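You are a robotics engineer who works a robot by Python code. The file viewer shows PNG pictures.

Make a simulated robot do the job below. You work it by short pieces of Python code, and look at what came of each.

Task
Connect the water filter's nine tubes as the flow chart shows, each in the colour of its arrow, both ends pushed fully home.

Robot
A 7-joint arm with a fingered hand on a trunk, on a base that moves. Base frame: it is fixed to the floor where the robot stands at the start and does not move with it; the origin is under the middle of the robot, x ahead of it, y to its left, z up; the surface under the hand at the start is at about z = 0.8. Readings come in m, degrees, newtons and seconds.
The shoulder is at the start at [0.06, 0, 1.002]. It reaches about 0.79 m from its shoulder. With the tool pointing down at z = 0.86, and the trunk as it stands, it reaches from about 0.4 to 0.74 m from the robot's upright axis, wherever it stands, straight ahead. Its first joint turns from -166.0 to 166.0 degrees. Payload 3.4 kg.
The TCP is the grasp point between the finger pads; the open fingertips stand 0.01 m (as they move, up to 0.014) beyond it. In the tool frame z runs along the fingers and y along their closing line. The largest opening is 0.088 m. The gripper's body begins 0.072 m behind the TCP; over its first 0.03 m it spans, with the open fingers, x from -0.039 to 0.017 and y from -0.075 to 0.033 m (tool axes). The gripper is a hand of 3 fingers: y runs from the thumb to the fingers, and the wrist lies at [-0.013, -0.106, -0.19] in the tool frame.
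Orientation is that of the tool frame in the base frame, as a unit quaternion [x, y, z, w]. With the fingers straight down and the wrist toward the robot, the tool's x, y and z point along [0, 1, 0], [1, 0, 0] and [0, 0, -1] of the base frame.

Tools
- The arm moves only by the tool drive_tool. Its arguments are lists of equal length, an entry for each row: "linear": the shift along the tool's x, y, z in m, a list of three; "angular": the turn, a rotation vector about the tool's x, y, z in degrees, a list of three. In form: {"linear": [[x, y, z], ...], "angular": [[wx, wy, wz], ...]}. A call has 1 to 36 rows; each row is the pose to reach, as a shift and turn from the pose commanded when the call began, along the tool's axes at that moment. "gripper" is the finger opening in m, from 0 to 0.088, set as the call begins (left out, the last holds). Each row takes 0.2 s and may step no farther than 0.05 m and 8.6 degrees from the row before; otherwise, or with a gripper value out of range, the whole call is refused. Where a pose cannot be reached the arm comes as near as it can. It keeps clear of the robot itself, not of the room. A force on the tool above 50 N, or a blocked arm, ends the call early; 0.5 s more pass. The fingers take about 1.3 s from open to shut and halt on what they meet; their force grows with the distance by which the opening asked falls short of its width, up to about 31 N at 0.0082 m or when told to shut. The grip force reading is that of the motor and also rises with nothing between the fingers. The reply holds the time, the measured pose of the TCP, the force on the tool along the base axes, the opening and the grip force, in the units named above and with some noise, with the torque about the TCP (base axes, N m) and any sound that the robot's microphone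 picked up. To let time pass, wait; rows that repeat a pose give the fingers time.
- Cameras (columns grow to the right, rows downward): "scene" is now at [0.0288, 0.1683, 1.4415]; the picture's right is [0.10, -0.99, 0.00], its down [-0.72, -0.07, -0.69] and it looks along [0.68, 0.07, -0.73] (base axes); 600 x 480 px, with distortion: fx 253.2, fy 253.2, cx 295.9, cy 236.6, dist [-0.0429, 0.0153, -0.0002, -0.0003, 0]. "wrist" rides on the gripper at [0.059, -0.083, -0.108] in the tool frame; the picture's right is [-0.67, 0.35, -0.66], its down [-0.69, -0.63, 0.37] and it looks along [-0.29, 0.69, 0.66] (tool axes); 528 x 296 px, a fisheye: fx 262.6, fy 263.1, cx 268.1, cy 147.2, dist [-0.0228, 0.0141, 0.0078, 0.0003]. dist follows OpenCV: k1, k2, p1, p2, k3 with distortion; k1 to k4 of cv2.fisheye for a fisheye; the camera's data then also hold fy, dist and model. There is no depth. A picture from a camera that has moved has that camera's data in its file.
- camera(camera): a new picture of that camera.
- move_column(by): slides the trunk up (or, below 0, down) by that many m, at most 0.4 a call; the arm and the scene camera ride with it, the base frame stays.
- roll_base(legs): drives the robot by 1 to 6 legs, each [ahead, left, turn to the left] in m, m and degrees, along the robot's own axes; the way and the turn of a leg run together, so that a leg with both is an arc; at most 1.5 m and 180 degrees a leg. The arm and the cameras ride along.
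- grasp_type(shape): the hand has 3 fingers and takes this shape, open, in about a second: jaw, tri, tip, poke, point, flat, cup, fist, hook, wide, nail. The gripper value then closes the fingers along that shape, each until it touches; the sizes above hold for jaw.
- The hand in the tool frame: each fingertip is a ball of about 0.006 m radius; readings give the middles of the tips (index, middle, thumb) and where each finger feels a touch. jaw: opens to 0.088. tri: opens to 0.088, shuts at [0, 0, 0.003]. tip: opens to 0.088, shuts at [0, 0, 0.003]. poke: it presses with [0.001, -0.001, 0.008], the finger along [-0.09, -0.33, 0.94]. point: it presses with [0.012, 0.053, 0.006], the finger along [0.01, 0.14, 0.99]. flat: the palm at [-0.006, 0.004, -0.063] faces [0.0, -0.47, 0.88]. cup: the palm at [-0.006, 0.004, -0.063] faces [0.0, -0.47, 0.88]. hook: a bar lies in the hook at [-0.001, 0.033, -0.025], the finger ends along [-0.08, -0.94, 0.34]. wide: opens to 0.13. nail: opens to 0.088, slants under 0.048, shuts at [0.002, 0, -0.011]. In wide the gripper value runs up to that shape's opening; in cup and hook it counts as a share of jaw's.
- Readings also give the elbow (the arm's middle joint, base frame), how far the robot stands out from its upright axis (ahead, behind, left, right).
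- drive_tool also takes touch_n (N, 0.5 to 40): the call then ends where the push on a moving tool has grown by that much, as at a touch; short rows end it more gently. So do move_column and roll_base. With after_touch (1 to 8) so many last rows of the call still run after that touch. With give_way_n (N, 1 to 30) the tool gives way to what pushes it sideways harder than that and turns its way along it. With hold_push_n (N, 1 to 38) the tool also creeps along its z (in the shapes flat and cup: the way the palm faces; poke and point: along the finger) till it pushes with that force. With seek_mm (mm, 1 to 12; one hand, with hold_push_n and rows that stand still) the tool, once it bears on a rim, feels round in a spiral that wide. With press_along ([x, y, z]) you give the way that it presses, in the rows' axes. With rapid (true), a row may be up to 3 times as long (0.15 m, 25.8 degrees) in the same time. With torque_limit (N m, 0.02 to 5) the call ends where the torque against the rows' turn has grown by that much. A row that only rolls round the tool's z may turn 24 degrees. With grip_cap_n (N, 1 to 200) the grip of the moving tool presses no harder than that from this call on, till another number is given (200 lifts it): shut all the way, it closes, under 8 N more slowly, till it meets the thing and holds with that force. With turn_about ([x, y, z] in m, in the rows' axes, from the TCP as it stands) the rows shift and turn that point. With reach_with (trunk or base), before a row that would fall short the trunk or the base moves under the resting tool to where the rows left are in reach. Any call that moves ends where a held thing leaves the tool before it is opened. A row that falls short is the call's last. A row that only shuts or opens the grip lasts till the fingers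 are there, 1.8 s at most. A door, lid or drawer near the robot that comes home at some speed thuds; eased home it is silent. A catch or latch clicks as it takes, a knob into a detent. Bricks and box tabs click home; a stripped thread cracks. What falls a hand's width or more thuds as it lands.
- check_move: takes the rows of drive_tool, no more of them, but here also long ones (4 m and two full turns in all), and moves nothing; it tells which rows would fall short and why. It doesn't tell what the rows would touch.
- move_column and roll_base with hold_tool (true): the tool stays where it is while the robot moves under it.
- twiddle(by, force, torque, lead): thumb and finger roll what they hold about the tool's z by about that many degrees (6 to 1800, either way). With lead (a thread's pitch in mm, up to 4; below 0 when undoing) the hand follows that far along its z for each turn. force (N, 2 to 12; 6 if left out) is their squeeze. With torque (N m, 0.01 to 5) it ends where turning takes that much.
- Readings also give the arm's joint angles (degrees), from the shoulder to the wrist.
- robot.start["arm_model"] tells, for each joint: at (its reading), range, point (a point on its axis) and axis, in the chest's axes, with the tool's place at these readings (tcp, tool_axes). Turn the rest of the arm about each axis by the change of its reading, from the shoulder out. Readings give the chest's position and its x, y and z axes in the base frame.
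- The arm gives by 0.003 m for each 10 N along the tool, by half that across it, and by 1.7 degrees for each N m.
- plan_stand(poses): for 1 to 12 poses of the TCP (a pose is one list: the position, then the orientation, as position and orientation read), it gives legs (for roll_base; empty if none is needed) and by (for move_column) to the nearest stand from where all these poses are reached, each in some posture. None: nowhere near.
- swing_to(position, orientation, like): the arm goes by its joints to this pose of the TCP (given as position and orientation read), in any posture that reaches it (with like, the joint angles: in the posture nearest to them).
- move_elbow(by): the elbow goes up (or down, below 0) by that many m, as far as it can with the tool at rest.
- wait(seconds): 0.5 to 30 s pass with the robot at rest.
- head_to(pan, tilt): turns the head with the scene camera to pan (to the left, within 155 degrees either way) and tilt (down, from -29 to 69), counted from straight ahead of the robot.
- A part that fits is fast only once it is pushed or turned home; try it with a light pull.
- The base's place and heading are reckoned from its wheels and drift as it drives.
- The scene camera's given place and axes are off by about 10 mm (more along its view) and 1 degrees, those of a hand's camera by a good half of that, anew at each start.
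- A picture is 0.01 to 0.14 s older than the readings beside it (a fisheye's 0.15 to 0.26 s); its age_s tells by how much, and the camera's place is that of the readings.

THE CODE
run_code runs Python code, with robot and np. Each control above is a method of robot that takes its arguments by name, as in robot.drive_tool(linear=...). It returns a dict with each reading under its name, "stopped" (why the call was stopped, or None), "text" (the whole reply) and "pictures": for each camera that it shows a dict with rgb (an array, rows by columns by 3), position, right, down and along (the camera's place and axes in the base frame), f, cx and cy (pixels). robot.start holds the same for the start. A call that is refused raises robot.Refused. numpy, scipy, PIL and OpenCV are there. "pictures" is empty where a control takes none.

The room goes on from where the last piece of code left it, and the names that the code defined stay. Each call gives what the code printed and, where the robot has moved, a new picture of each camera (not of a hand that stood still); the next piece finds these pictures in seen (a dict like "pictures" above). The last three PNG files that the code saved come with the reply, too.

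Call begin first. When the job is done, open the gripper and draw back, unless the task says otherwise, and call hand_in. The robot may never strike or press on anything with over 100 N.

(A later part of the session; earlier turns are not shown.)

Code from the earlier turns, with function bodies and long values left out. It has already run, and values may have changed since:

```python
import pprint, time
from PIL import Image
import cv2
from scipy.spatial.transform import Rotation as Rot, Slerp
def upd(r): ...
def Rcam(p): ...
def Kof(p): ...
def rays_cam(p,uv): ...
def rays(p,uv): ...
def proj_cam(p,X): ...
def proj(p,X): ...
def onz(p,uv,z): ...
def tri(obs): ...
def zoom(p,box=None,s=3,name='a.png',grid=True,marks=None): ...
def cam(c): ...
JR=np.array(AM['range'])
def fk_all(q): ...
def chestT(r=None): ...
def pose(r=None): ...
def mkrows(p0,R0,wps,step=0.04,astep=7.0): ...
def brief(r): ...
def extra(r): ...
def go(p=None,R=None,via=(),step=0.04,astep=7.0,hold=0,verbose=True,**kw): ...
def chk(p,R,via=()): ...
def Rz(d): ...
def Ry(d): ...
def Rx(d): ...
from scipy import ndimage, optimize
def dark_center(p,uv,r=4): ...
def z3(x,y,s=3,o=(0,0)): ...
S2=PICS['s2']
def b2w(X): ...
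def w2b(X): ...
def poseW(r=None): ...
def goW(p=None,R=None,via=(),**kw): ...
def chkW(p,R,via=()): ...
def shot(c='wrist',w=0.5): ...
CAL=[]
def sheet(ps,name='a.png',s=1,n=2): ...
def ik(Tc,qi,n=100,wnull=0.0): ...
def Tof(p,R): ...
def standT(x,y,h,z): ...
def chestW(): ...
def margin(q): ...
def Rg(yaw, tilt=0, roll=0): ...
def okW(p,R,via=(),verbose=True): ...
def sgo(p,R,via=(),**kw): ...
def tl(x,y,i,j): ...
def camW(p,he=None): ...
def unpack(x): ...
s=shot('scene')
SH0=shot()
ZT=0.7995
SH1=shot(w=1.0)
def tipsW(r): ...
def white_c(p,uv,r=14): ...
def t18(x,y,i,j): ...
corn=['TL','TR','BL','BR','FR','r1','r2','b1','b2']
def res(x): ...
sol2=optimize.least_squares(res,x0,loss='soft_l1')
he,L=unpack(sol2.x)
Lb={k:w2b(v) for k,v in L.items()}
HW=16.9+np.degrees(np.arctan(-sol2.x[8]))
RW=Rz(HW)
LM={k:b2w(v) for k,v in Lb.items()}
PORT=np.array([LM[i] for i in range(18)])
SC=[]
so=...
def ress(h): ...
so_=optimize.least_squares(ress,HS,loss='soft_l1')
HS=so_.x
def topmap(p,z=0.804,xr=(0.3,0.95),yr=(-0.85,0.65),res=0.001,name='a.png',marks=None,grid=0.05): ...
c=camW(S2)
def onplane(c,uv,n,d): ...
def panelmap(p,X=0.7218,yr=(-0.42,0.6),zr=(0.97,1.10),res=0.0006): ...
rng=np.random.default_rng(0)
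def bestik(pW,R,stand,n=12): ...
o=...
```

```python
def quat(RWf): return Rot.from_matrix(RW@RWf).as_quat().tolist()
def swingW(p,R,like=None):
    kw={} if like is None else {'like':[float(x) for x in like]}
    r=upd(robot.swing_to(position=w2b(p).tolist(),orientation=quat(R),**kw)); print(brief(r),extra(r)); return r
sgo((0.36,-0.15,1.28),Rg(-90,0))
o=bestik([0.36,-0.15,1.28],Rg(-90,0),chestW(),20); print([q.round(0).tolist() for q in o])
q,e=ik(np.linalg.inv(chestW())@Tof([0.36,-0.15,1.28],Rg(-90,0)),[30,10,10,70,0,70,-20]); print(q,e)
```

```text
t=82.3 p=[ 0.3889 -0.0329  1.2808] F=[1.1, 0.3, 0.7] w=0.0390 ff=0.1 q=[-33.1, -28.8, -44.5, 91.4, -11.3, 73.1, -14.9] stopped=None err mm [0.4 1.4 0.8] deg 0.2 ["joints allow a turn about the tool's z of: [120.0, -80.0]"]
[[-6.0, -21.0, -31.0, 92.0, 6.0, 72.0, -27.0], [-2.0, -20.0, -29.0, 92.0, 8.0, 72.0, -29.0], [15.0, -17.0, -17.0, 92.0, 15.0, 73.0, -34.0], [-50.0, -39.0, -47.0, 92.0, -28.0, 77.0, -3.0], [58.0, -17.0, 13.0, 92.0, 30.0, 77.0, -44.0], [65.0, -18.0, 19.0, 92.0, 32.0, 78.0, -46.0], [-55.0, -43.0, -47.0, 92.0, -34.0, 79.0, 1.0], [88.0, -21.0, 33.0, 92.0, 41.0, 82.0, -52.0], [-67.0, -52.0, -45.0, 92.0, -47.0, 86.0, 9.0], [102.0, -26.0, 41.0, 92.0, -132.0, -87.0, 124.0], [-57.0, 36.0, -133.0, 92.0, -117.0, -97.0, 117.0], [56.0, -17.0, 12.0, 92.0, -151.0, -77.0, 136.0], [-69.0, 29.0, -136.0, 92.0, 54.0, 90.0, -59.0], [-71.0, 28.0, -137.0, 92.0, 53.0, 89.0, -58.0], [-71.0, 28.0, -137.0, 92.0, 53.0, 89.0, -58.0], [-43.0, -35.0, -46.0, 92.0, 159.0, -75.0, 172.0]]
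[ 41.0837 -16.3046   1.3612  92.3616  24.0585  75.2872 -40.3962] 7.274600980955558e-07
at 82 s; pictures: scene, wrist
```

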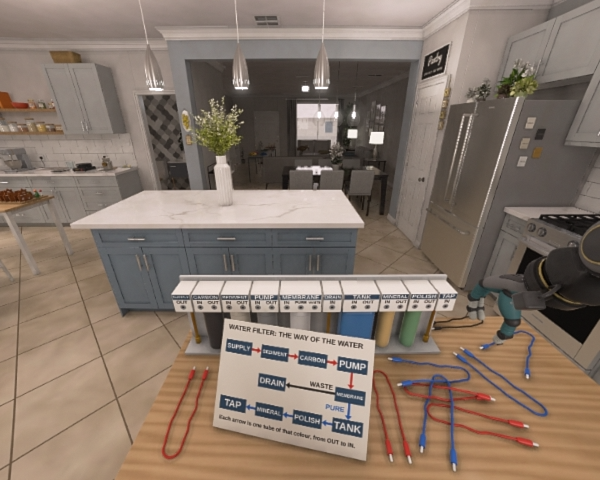

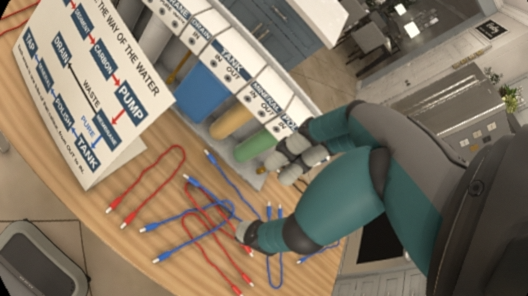

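```python
ims=[topmap(p,z=0.8068,xr=(0.35,0.45),yr=(-0.29,-0.19),res=0.0002,name=None,grid=0.01)[0] for p in [CAL[11],CAL[14],SH1]]
ims2=[topmap(p,z=0.8068,xr=(0.36,0.46),yr=(-0.18,-0.08),res=0.0002,name=None,grid=0.01)[0] for p in [CAL[11],CAL[12],CAL[13]]]
sheet([np.array(i) for i in ims+ims2],n=3)
zoom(CAL[14],(100,70,220,150),s=10,name='b.png')
```

```text
at 82 s; pictures: a.png, b.png
```

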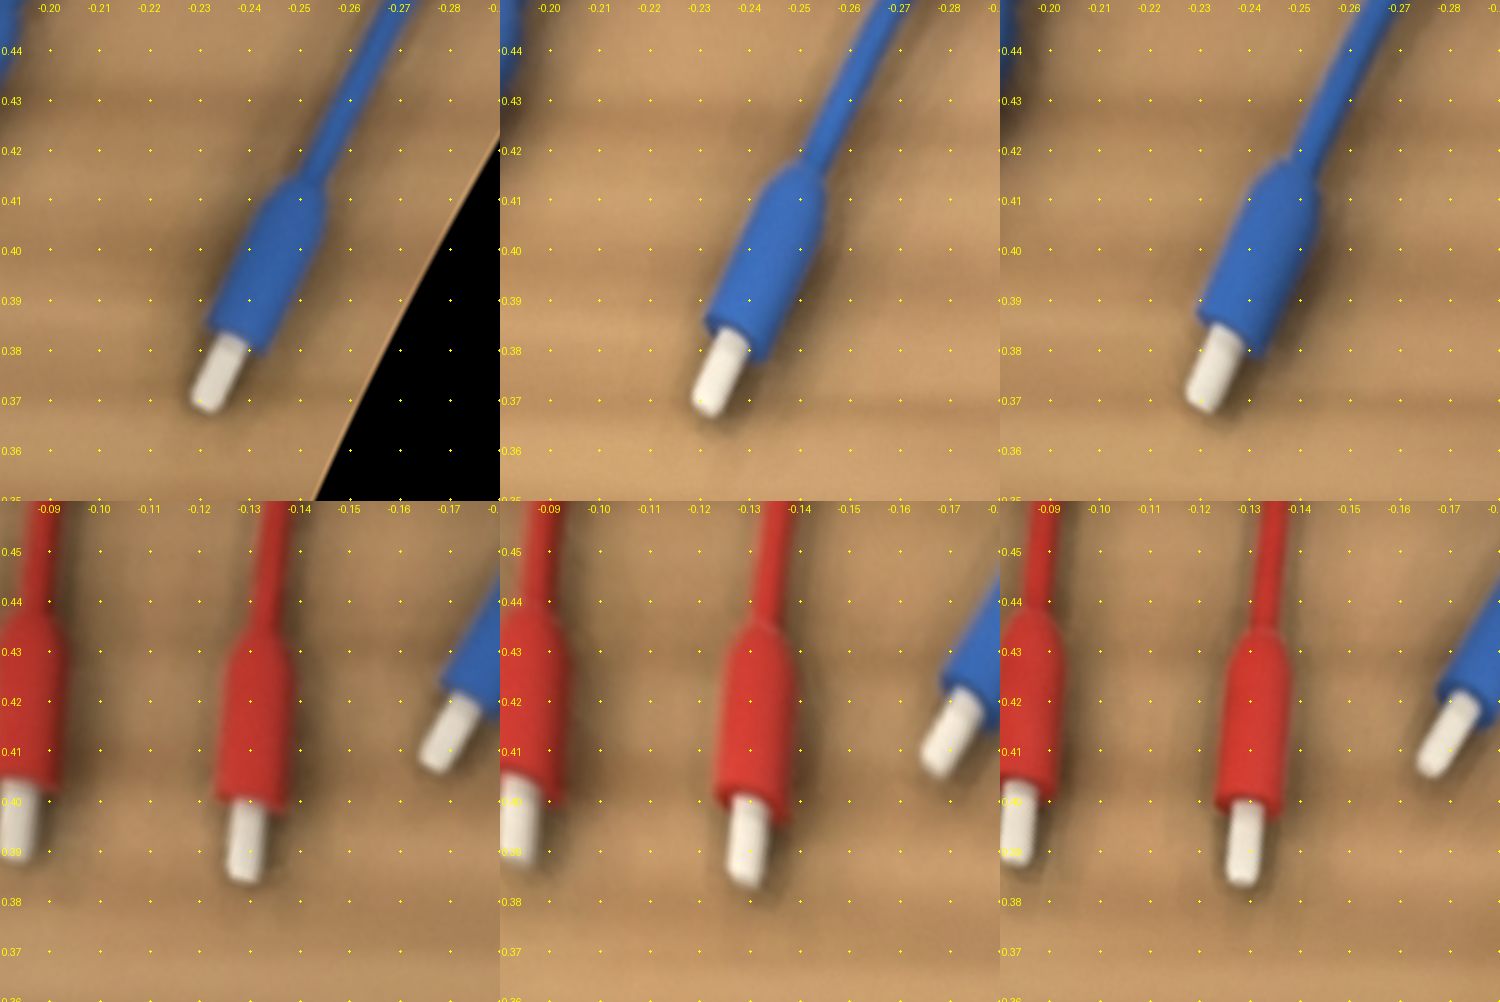

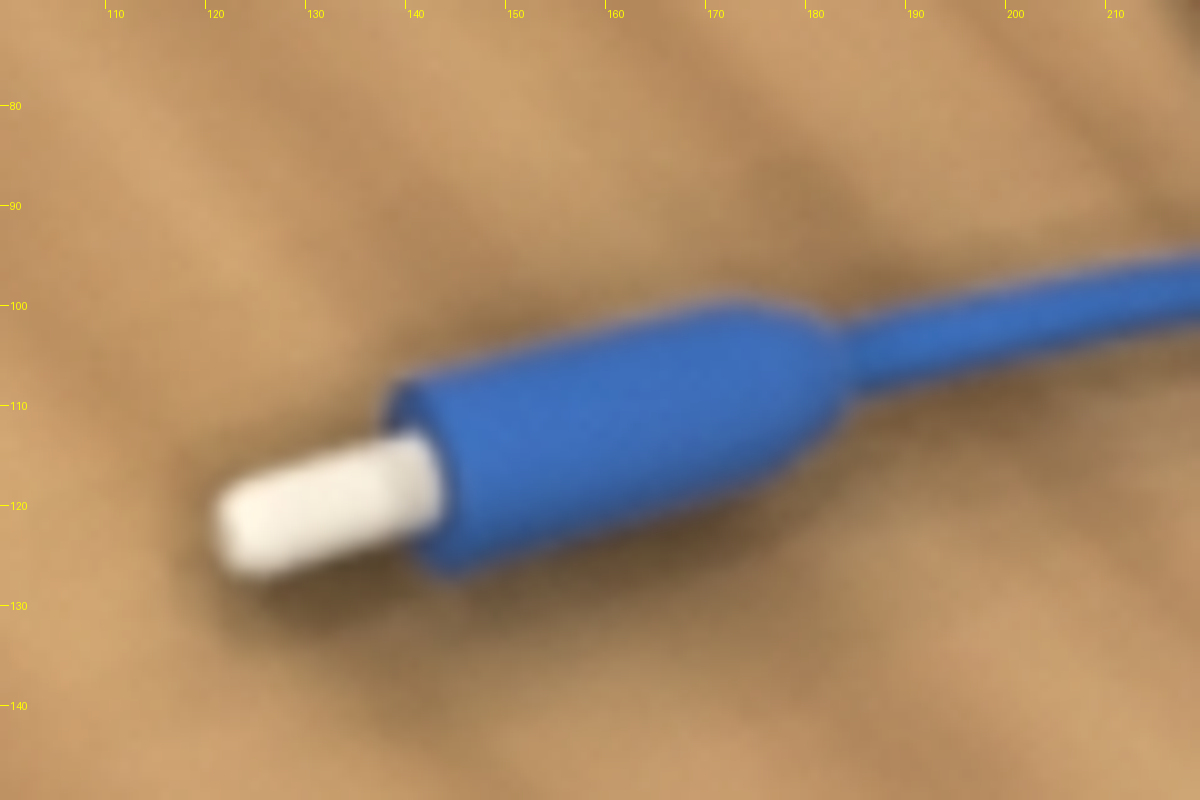

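```python
allp=CAL+[SH0,SH1]
CT_t=np.array([0.0586,-0.0827,-0.1081]); CT_R=Rot.from_matrix([pose(p['r'])[1].T@Rcam(p) for p in allp]).mean().as_matrix()
def toolW(p):
    c=camW(p,np.zeros(6)); R=Rcam(c)@CT_R.T; return c['position']-R@CT_t,R
TH=np.linspace(0,2*np.pi,20,endpoint=False)
def rings(S,a,prof):
    a=a/np.linalg.norm(a); u=np.cross(a,[0.3,0.2,0.93]); u/=np.linalg.norm(u); v=np.cross(a,u)
    C=np.outer(np.cos(TH),u)+np.outer(np.sin(TH),v)
    return np.vstack([S+a*s+C*r for s,r in prof])
STEM=[(0,0.0032),(0.0148,0.0032),(0.016,0.0022)]; BODY=[(0,0.0065),(-0.027,0.0065),(-0.032,0.0053),(-0.036,0.003)]
def render(c,S,a,box,ss=4):
    W,H=box[2]-box[0],box[3]-box[1]; im=np.zeros((H*ss,W*ss),np.uint8)
    order=[(STEM,1),(BODY,2)] if (c['position']-S)@a<0 else [(BODY,2),(STEM,1)]
    for prof,val in order:
        uv=(proj(c,rings(S,a,prof))-box[:2]+0.5)*ss-0.5
        cv2.fillConvexPoly(im,cv2.convexHull(np.round(uv*16).astype(np.int32)),val,8,4)
    f=lambda m: cv2.GaussianBlur(cv2.resize(m.astype(np.float32),(W,H),interpolation=cv2.INTER_AREA),(0,0),0.7)
    return f(im==1),f(im==2)
def classes(rgb,col):
    a=rgb.astype(np.float32); r,g,b=a[...,0],a[...,1],a[...,2]; s=a.sum(2)+10
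    if col=='b': pc=np.clip(((b-r)/s+0.10)/0.36,0,1)*np.clip(((b-g)/s-0.0)/0.08,0,1)
    elif col=='r': pc=np.clip(((r-g)/s-0.16)/0.25,0,1)
    else: pc=np.clip((105-a.mean(2))/55,0,1)
    mn=a.min(2); sat=(a.max(2)-mn)/(a.max(2)+1)
    pw=np.clip((mn-110)/60,0,1)*np.clip((0.40-sat)/0.2,0,1)
    return pw,pc
def outline(p,c,S,a,name='a.png',s=8,pad=45,extra_marks=None):
    from PIL import ImageDraw
    u=proj(c,S-0.008*a)[0]; box=(int(u[0]-pad*1.3),int(u[1]-pad),int(u[0]-pad*1.3)+int(2.6*pad),int(u[1]-pad)+2*pad)
    im=zoom(p,box,s=s,name=None,marks=extra_marks); d=ImageDraw.Draw(im)
    for prof in (STEM,BODY):
        uv=(proj(c,rings(S,a,prof))-box[:2]+0.5)*s
        h=cv2.convexHull(uv.astype(np.float32))[:,0]; d.line([tuple(x) for x in h]+[tuple(h[0])],fill=(0,255,0))
    if name: im.save(name)
    return im
def fitplug(ps,f,x0,steps,col,wfun=None,grid=None,pad=16):
    # f: params -> (S,a)
    data=[]
    S,a=f(np.array(x0,float))
    for p in ps:
        c=camW(p); uv=proj(c,np.vstack([rings(S,a,STEM),rings(S,a,BODY)])); H,W=p['rgb'].shape[:2]
        box=np.r_[np.maximum(uv.min(0)-pad,0),np.minimum(uv.max(0)+pad,[W,H])].astype(int)
        pw,pc=classes(p['rgb'][box[1]:box[3],box[0]:box[2]],col)
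        w=np.ones_like(pw) if wfun is None else wfun(p)[box[1]:box[3],box[0]:box[2]]
        data.append((c,box,pw,pc,w))
    def loss(x):
        S,a=f(x); t=0
        for c,box,pw,pc,w in data:
            mw,mc=render(c,S,a,box); t+=(w*(2*(mw-pw)**2+(mc-pc)**2)).sum()
        return t
    x=np.array(x0,float); steps=np.array(steps,float)
    if grid:
        import itertools
        x=min((x+steps*np.array(g) for g in itertools.product(*grid)),key=loss)
    for sc in (1,0.3):
        o=optimize.minimize(loss,x,method='Nelder-Mead',options=dict(initial_simplex=np.vstack([x,x+np.diag(steps*sc)]),xatol=1e-5,fatol=1e-2,maxfev=250)); x=o.x
    return x,o.fun
def adir(yaw,pitch=0): 
    y,p=np.radians(yaw),np.radians(pitch); return np.array([np.cos(y)*np.cos(p),np.sin(y)*np.cos(p),np.sin(p)])
ZP=ZT+0.0068
def tableplug(p,xy,yaw,col,z=None,name='a.png',wide=1,wfun=None):
    z=z or ZP
    f=lambda x:(np.array([x[0],x[1],z]),adir(x[2]))
    g=range(-wide,wide+1)
    x,l=fitplug([p],f,[xy[0],xy[1],yaw],[0.003,0.003,8],col,grid=[g,g,(-1,0,1)],wfun=wfun,pad=10+6*wide)
    S,a=f(x); outline(p,camW(p),S,a,name=name); print('plug',S,'yaw %.1f'%x[2],'loss %.1f'%l)
    return S,x[2]
t=time.time()
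for p in (CAL[11],CAL[14],SH1): S,yaw=tableplug(p,(0.383,-0.237),155,'b')
print(time.time()-t)
```

```text
plug [ 0.3827 -0.2371  0.8063] yaw 154.4 loss 108.8
plug [ 0.383  -0.237   0.8063] yaw 155.3 loss 132.7
plug [ 0.3838 -0.2356  0.8063] yaw 155.2 loss 137.1
2.236851692199707
at 82 s; pictures: a.png
```

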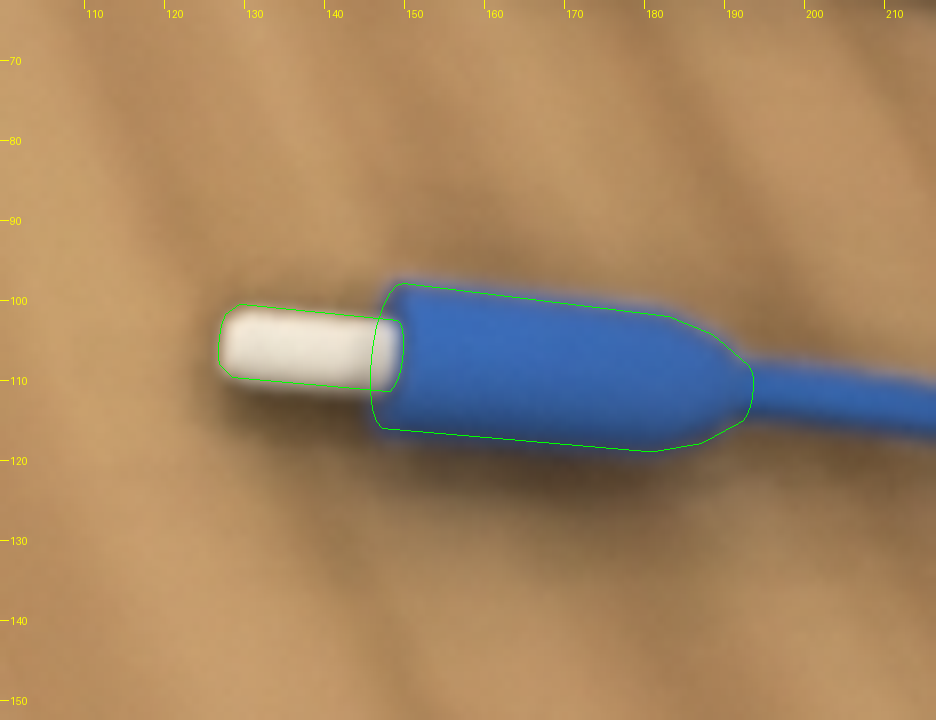

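```python
TILT=10; GS=0.020
def graspose(S,yaw,z=0.8095,gs=None,tilt=None):
    gs=GS if gs is None else gs; tilt=TILT if tilt is None else tilt
    p=np.array(S,float)-adir(yaw)*gs; p[2]=z
    return p,Rg(yaw,tilt)
S,yaw=np.array([0.383,-0.237,ZP]),-205
gp,gR=graspose(S,yaw)
upd(robot.head_to(pan=-20,tilt=50))
sgo(gp+[0,0,0.06],gR,via=[((0.38,-0.25,1.1),Rg(-140,5)),(gp+[0,0,0.2],gR)],gripper=0.03)
for i in range(4):
    p=shot(); print(toolW(p)[0],poseW(p['r'])[0])
S,yaw=tableplug(p,S[:2],yaw,'b')
```

```text
t=89.1 p=[ 0.4584 -0.1143  0.8676] F=[0.1, -0.5, -0.3] w=0.0290 ff=0.1 q=[-2.4, 48.0, -29.9, 94.9, -18.2, 54.4, 102.5] stopped=None err mm [ 1.9 -1.4 -1.9] deg 0.1 ["joints allow a turn about the tool's z of: [100.0, -260.0]"]
[ 0.4034 -0.2478  0.8681] [ 0.4025 -0.2474  0.8678]
[ 0.4034 -0.2478  0.8681] [ 0.4025 -0.2474  0.8677]
[ 0.4034 -0.2478  0.8681] [ 0.4025 -0.2474  0.8677]
[ 0.4034 -0.2478  0.8681] [ 0.4025 -0.2474  0.8677]
plug [ 0.3817 -0.2345  0.8063] yaw -205.7 loss 222.5
at 91 s; pictures: scene, wrist, a.png
```

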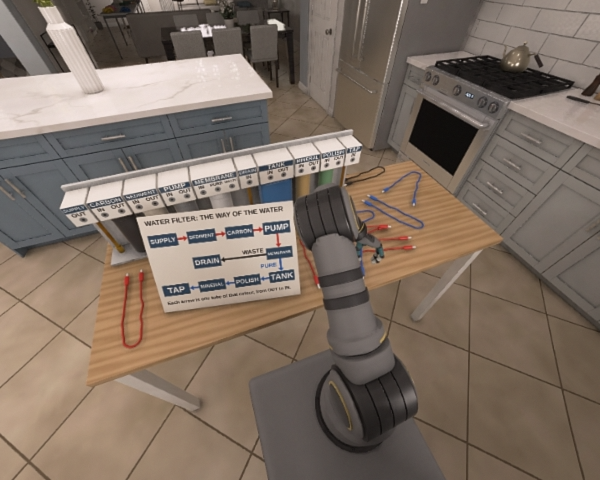

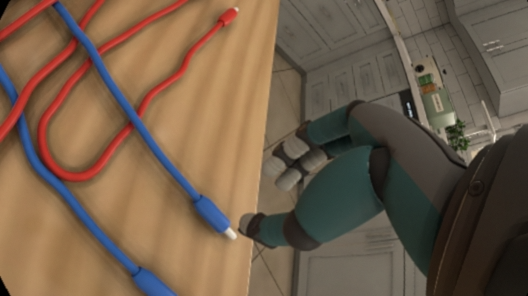

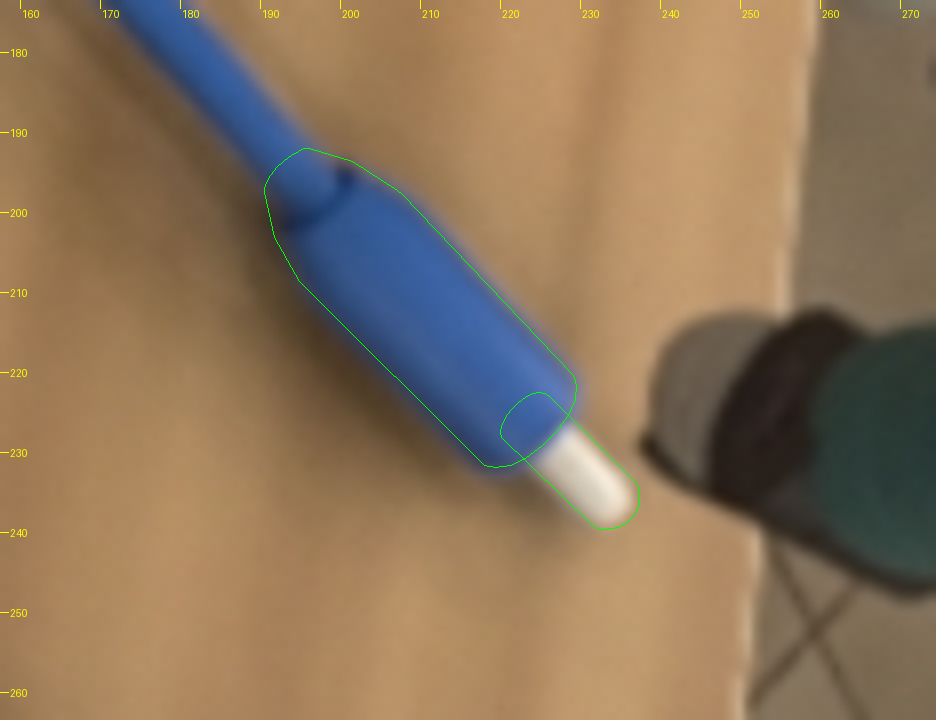

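```python
def fine(pW,R,ref=None,**kw):
    # move so that the camera-derived tool pose reaches pW,R
    pr,Rr=poseW()
    if ref is None: return goW(pW,R,**kw)
    pt,Rt=toolW(ref); p0,R0=poseW(ref['r'])
    return goW(np.array(pW)+(p0-pt),R0@Rt.T@R,**kw)
gp,gR=graspose(S,yaw)
fine(gp+[0,0,0.018],gR,p,step=0.02,hold=1)
p=shot(); print(toolW(p)[0],gp); zoom(p,(180,120,360,280),s=6,name='b.png',marks=proj(camW(p),[S,S+adir(yaw)*0.016,S-adir(yaw)*0.036]))
fine(gp+[0,0,-0.004],gR,p,step=0.003,touch_n=2.0)
p=shot(); print(toolW(p)[0],gp,p['r']['wrist_force'],extra(p['r'])); zoom(p,(180,120,360,280),s=6,name='c.png',marks=proj(camW(p),[S,S+adir(yaw)*0.016,S-adir(yaw)*0.036]))
```

```text
t=92.2 p=[ 0.452  -0.1126  0.829 ] F=[0.2, 0.0, -0.3] w=0.0290 ff=0.0 q=[-2.1, 53.5, -28.9, 94.5, -16.8, 50.8, 105.4] stopped=None err mm [-1.5 -1.6  1.9] deg 0.2 ["joints allow a turn about the tool's z of: [100.0, -80.0]"]
[ 0.3984 -0.2434  0.83  ] [ 0.3997 -0.2432  0.8095]
t=95.0 p=[ 0.4526 -0.112   0.8134] F=[0.4, 0.0, 1.6] w=0.0300 ff=0.0 q=[-1.9, 56.5, -28.4, 93.5, -16.2, 49.3, 106.6] stopped=stopped in row 9: the force on the tool changed by as much as was asked; the commanded pose now lies on the row's line, as far along as the tool got err mm [-0.5 -0.1  8.9] deg 0.2 ['touch: [[0.0082, 0.0218, 0.0094], -, -]', "joints allow a turn about the tool's z of: [100.0, -90.0]", "stopped in row 9: the force on the tool changed by as much as was asked; the commanded pose now lies on the row's line, as far along as the tool got"]
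[ 0.3978 -0.2425  0.8113] [ 0.3997 -0.2432  0.8095] [-0.1, 0.3, 0.4] ['mean force: [-0.6, -0.14, 1.16]', 'touch: [[0.0086, 0.0221, 0.0101], -, -]']
at 96 s; pictures: scene, wrist, b.png, c.png
```

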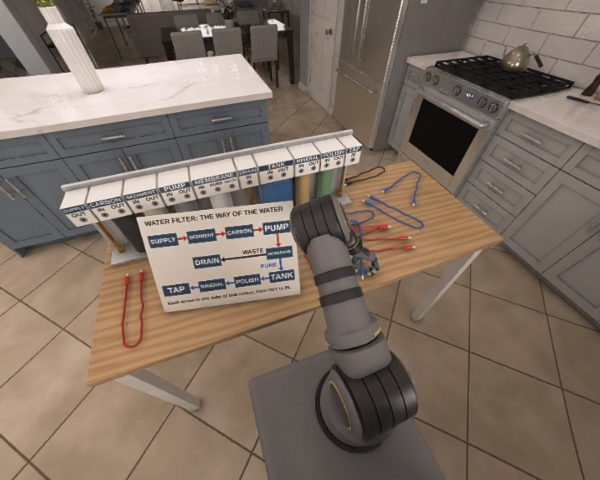

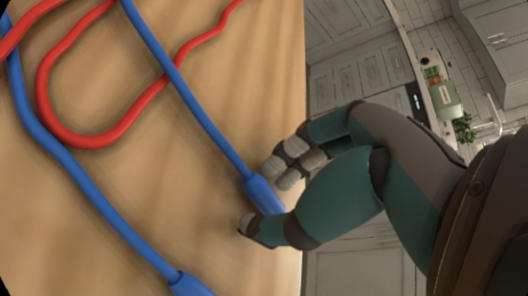

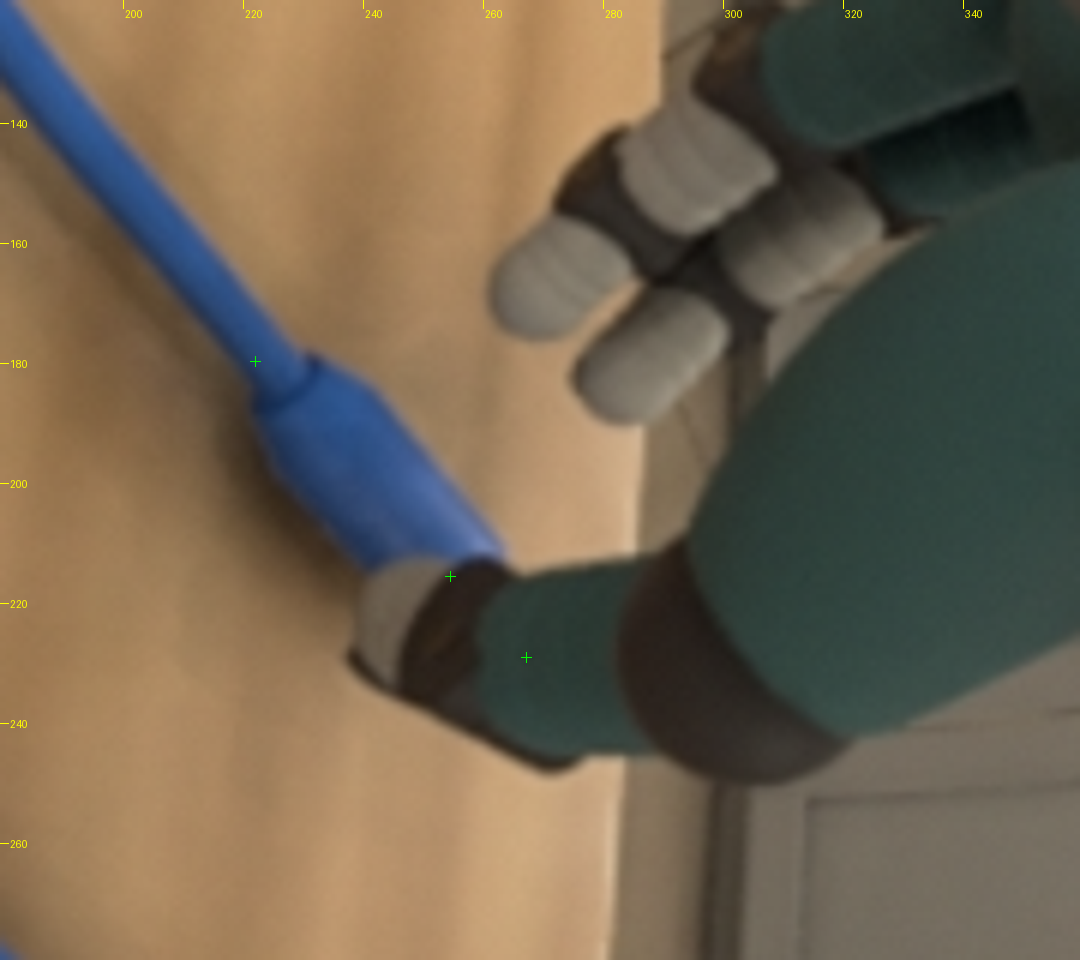

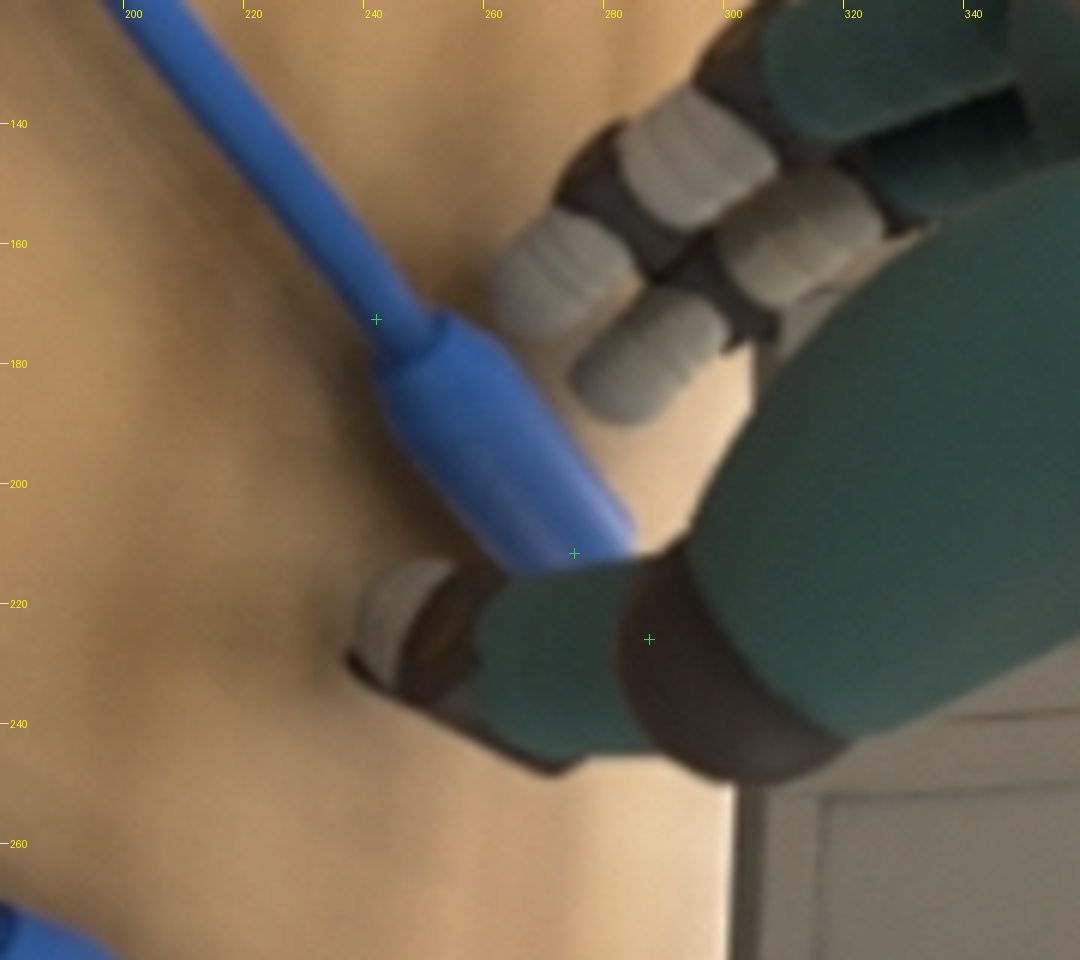

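```python
def grip(w,n=1,**kw):
    r=upd(robot.drive_tool(linear=[[0,0,0]]*n,angular=[[0,0,0]]*n,gripper=w,**kw)); print(brief(r),r['fingertips'],extra(r)); return r
def rel(d,n=1,hold=0,verbose=True,**kw):
    # shift by d (W axes) from the commanded pose
    p,R=poseW(); d=np.array(d,float); lin=[(R.T@d*(i+1)/n).tolist() for i in range(n)]; lin+=[lin[-1]]*hold
    r=upd(robot.drive_tool(linear=lin,angular=[[0,0,0]]*len(lin),**kw))
    if verbose: print('t=%.1f W=%s F=%s w=%.4f ff=%.1f'%(r['time'],poseW()[0],np.round(np.array(r['wrist_force'])@RW,1),r['width'],r['finger_force']),[l for l in extra(r) if not l.startswith('joints allow')])
    return r
grip(0.0,3)
p=shot(); zoom(p,(200,130,360,270),s=6,name='a.png'); print(p['r']['fingertips'],p['r']['width'],p['r']['finger_force'],extra(p['r']))
rel([0,0,0.04],4)
p=shot(); zoom(p,(200,130,360,270),s=6,name='b.png'); print(p['r']['fingertips'],p['r']['width'],p['r']['finger_force'],extra(p['r']))
```

```text
t=97.3 p=[ 0.4526 -0.1118  0.8119] F=[-0.3, 0.3, 1.6] w=0.0039 ff=30.6 q=[-1.8, 56.4, -28.4, 93.5, -16.2, 49.4, 106.4] stopped=None [[0.0045, 0.0067, 0.0028], [-0.011, 0.0058, 0.003], [-0.0001, -0.0129, 0.0022]] ['mean force: [-0.22, -0.56, 2.05]', 'touch: [[0.0055, 0.0034, 0.0038], [-0.0108, 0.0024, 0.0042], [0.0001, -0.0098, 0.0022]]', "joints allow a turn about the tool's z of: [100.0, -90.0]"]
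[[0.0045, 0.0067, 0.0028], [-0.0111, 0.006, 0.0042], [-0.0001, -0.0129, 0.0022]] 0.0034 31.1 ['mean force: [-0.37, -0.36, 1.46]', 'touch: [[0.0046, 0.0034, 0.0038], [-0.0092, 0.0028, 0.0041], [-0.0001, -0.0096, 0.0024]]']
t=99.2 W=[ 0.3967 -0.2426  0.851 ] F=[ 0.5  0.4 -0.8] w=0.0034 ff=30.7 ['touch: [[0.0053, 0.0054, 0.0031], [-0.0094, 0.0038, 0.0041], [-0.0001, -0.0106, 0.0027]]']
[[0.0045, 0.0067, 0.0028], [-0.0075, 0.0056, 0.0036], [-0.0001, -0.0129, 0.0022]] 0.0039 30.9 ['mean force: [0.49, -0.1, -0.31]', 'touch: [[0.0052, 0.0044, 0.004], [-0.008, 0.0033, 0.0039], [0.0001, -0.0091, 0.0037]]']
at 100 s; pictures: scene, wrist, a.png, b.png
```

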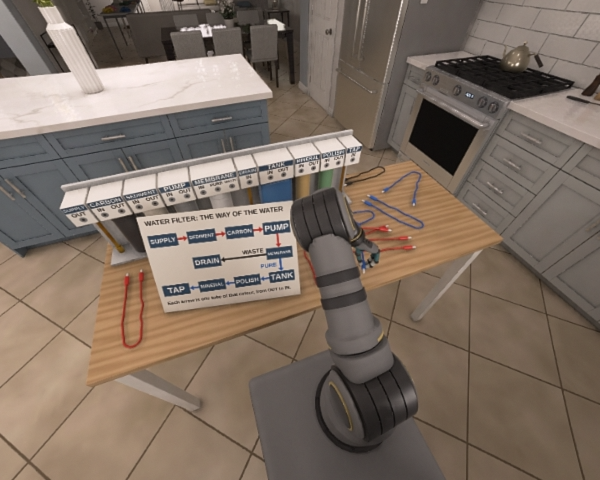

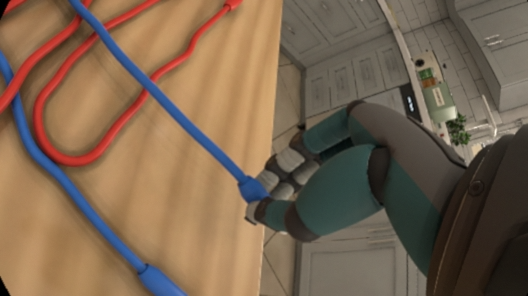

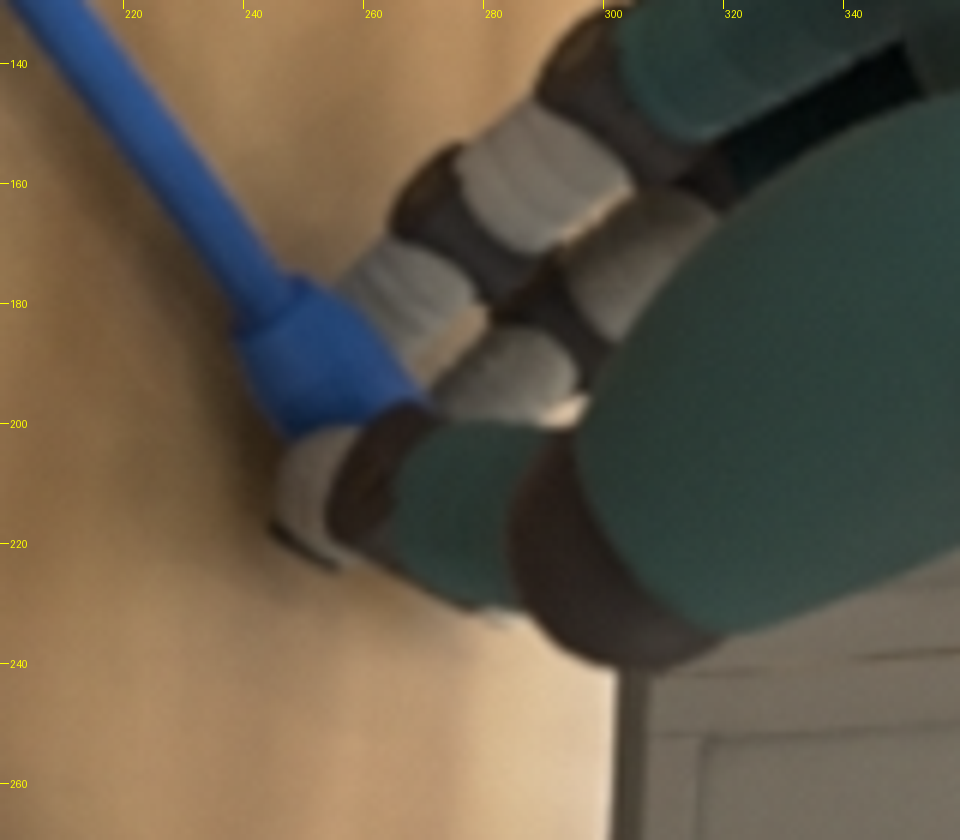

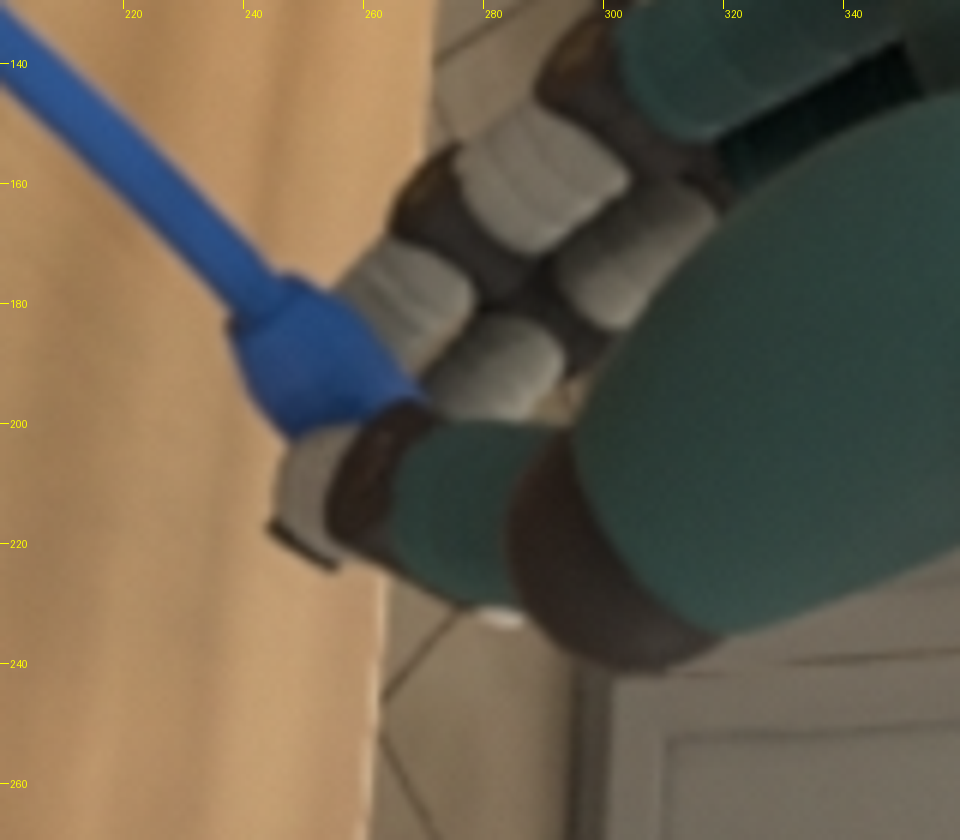

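```python
def thumbmask(p):
    m=np.ones(p['rgb'].shape[:2],np.float32)
    pts=np.array([z3(*a,6,(200,130)) for a in [(268,530),(274,470),(295,432),(350,420),(410,398),(440,415),(540,422),(575,420),(600,350),(700,220),(960,90),(960,550),(720,640),(660,675),(580,660),(530,612),(470,610),(340,575)]])
    cv2.fillPoly(m,[np.round(pts).astype(np.int32)],0); return m
def inhand(p,col,x0=(-0.022,0.004,10),name='a.png',free_y=False,verbose=True):
    pt,Rt=toolW(p); ft=np.array(p['r']['fingertips'])
    slope=(ft[0,1]-ft[1,1])/(ft[0,0]-ft[1,0])*0.5      # dy/dx
    yf=ft[0,1]+(ft[2,0]-ft[0,0])*(ft[0,1]-ft[1,1])/(ft[0,0]-ft[1,0]); ym=(yf+ft[2,1])/2
    def ftool(x):
        a=np.array([-np.cos(np.radians(x[2])),-slope,np.sin(np.radians(x[2]))]); a/=np.linalg.norm(a)
        return np.array([x[0],ym+slope*x[0],x[1]-np.tan(np.radians(x[2]))*x[0]]),a
    def f(x):
        S,a=ftool(x); return pt+Rt@S,Rt@a
    x,l=fitplug([p],f,x0,[0.002,0.002,4],col,wfun=thumbmask,grid=[(-1,0,1)]*3)
    S,a=f(x); outline(p,camW(p),S,a,name=name); St,at=ftool(x)
    if verbose: print('in hand: x',x,'S',St,'a',at,'tip',St+at*0.016,'loss %.1f'%l)
    return St,at
St,at=inhand(p,'b')
```

```text
in hand: x [-0.018   0.0046  4.494 ] S [-0.018  -0.0041  0.006 ] a [-0.9959 -0.0458  0.0783] tip [-0.0339 -0.0049  0.0073] loss 186.7
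at 100 s; pictures: a.png
```

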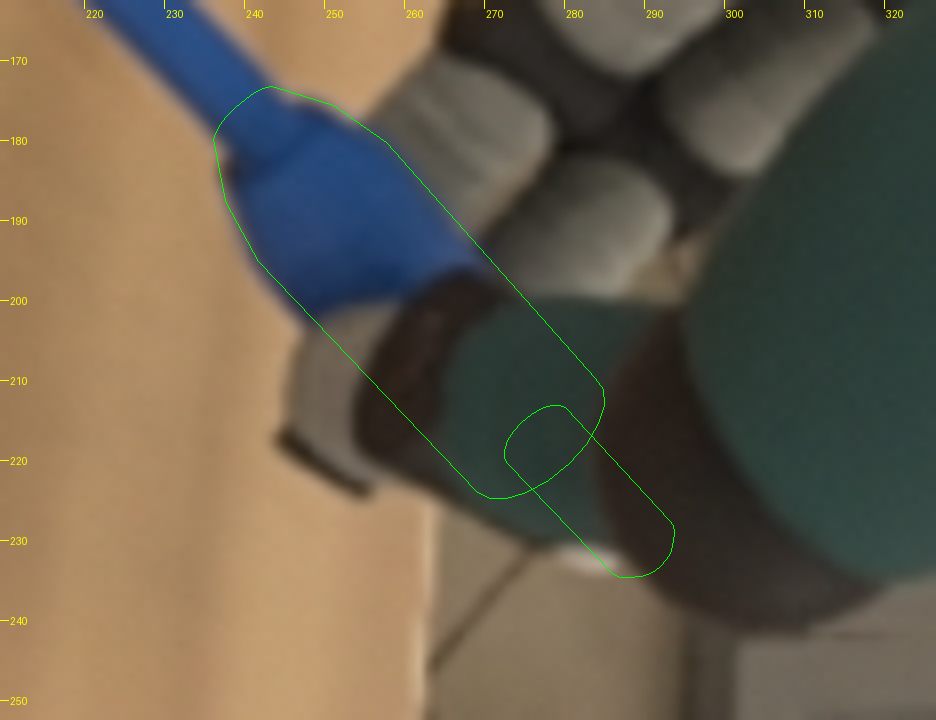

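```python
R1=Rg(-150,10)
sgo((0.45,-0.30,1.05),R1,step=0.02)
p=shot(); s1=shot('scene'); print(p['r']['fingertips'])
sgo((0.45,-0.33,1.22),Rg(-100,10),step=0.02)
p2=shot(); s2=shot('scene'); print(p2['r']['fingertips'],p2['r']['width'])
sheet([p,p2],s=1.7,name='a.png'); zoom(s2,(200,100,520,340),s=5,name='b.png')
```

```text
t=103.2 p=[ 0.5176 -0.1517  1.0503] F=[0.4, 0.3, -1.4] w=0.0042 ff=30.9 q=[7.0, 18.7, -26.0, 98.0, -27.0, 39.1, 43.5] stopped=None err mm [-2.  -1.5  0.3] deg 0.2 ['touch: [[0.0059, 0.004, 0.0045], [-0.0075, 0.0035, 0.0036], [0.0008, -0.0092, 0.0035]]', "joints allow a turn about the tool's z of: [90.0, -130.0]"]
[[0.0045, 0.0067, 0.0028], [-0.0087, 0.0048, 0.0026], [0.0001, -0.0134, 0.0016]]
t=105.9 p=[ 0.523  -0.1615  1.1136] F=[-0.5, -0.4, 0.4] w=0.0002 ff=31.2 q=[18.8, 12.3, -18.2, 93.1, -11.2, 39.4, 8.2] stopped=stopped in row 6: the held thing left the tool; the commanded pose is now the measured one err mm [  -5.6   17.3 -106.4] deg 31.0 ["joints allow a turn about the tool's z of: [100.0, -90.0]", 'heard: thud, thud', 'stopped in row 6: the held thing left the tool; the commanded pose is now the measured one']
[[0.0055, -0.0012, 0.0015], [-0.0103, -0.001, 0.0016], [-0.0011, 0.0025, -0.0001]] 0.0002
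at 109 s; pictures: scene, wrist, a.png, b.png
```

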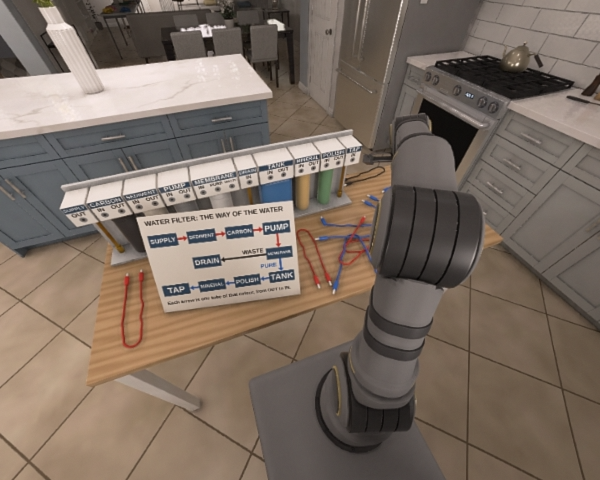

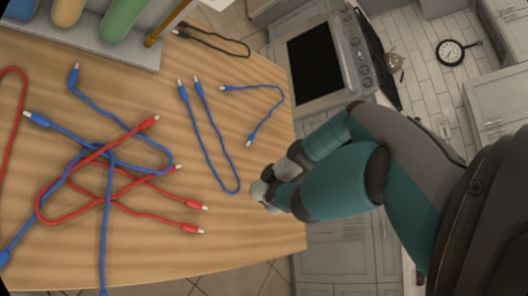

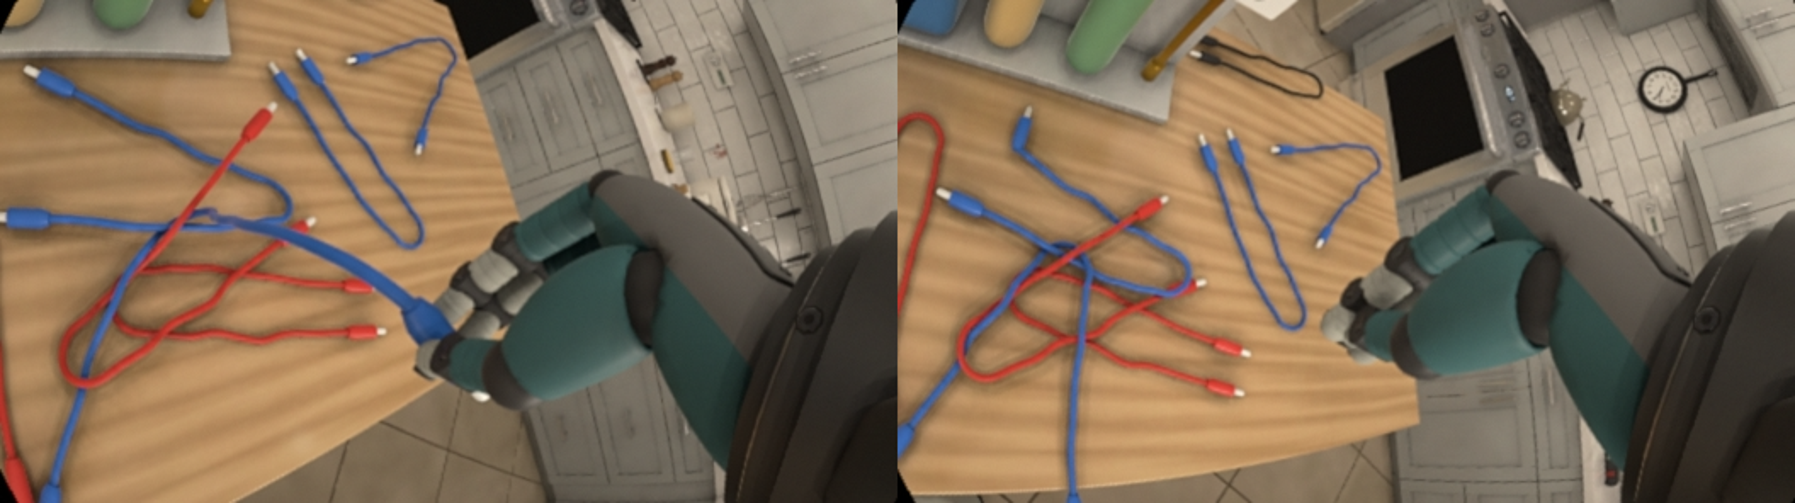

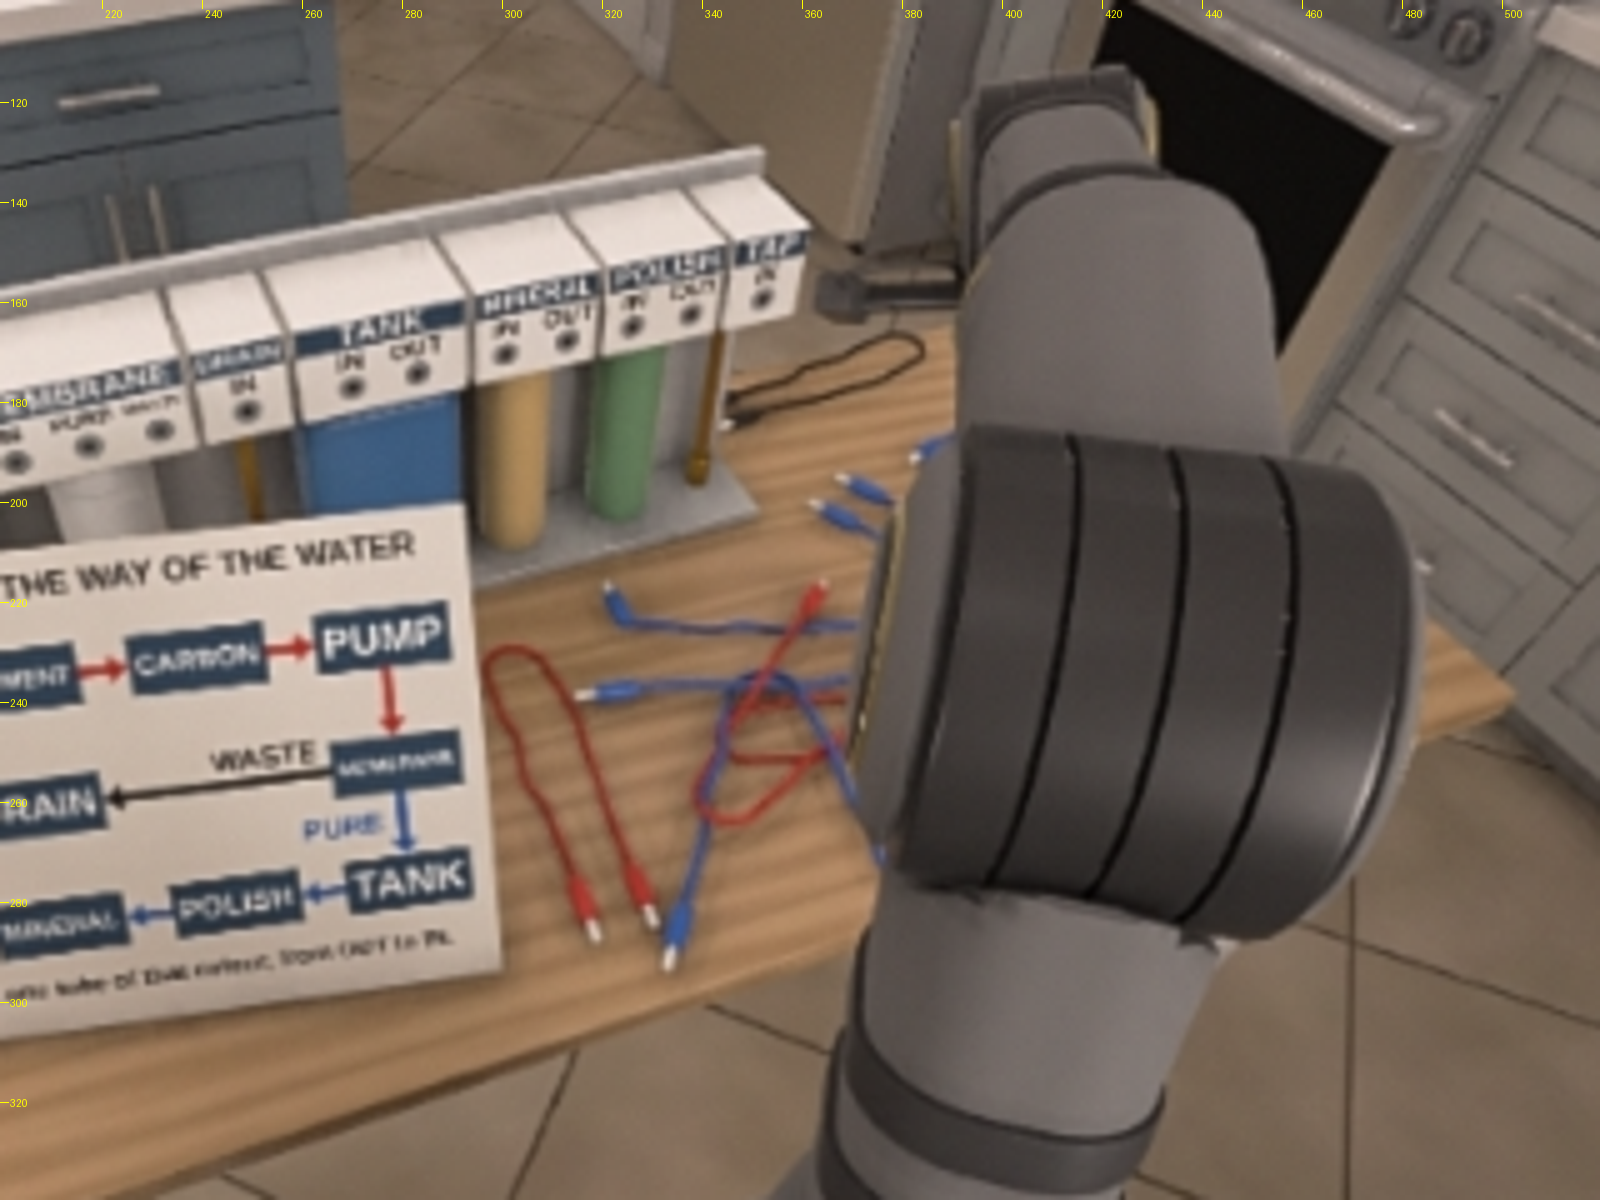

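```python
zoom(p,(200,130,360,270),s=6,name='c.png')
sgo((0.40,-0.40,1.05),Rg(-90,0),gripper=0.04)
p=shot(); zoom(p,s=3,name='a.png')
s=shot('scene'); topmap(s,yr=(-0.7,0.1),xr=(0.25,0.85),res=0.0007,name='b.png');
```

```text
t=113.8 p=[ 0.5003 -0.264   1.0534] F=[0.0, 0.3, -0.4] w=0.0384 ff=0.0 q=[59.8, 32.3, -0.9, 75.4, 39.0, 58.8, -77.6] stopped=None err mm [-1.8 -3.4  3.4] deg 0.5 ["joints allow a turn about the tool's z of: [150.0, -40.0]"]
at 115 s; pictures: scene, wrist, c.png, a.png, b.png
```

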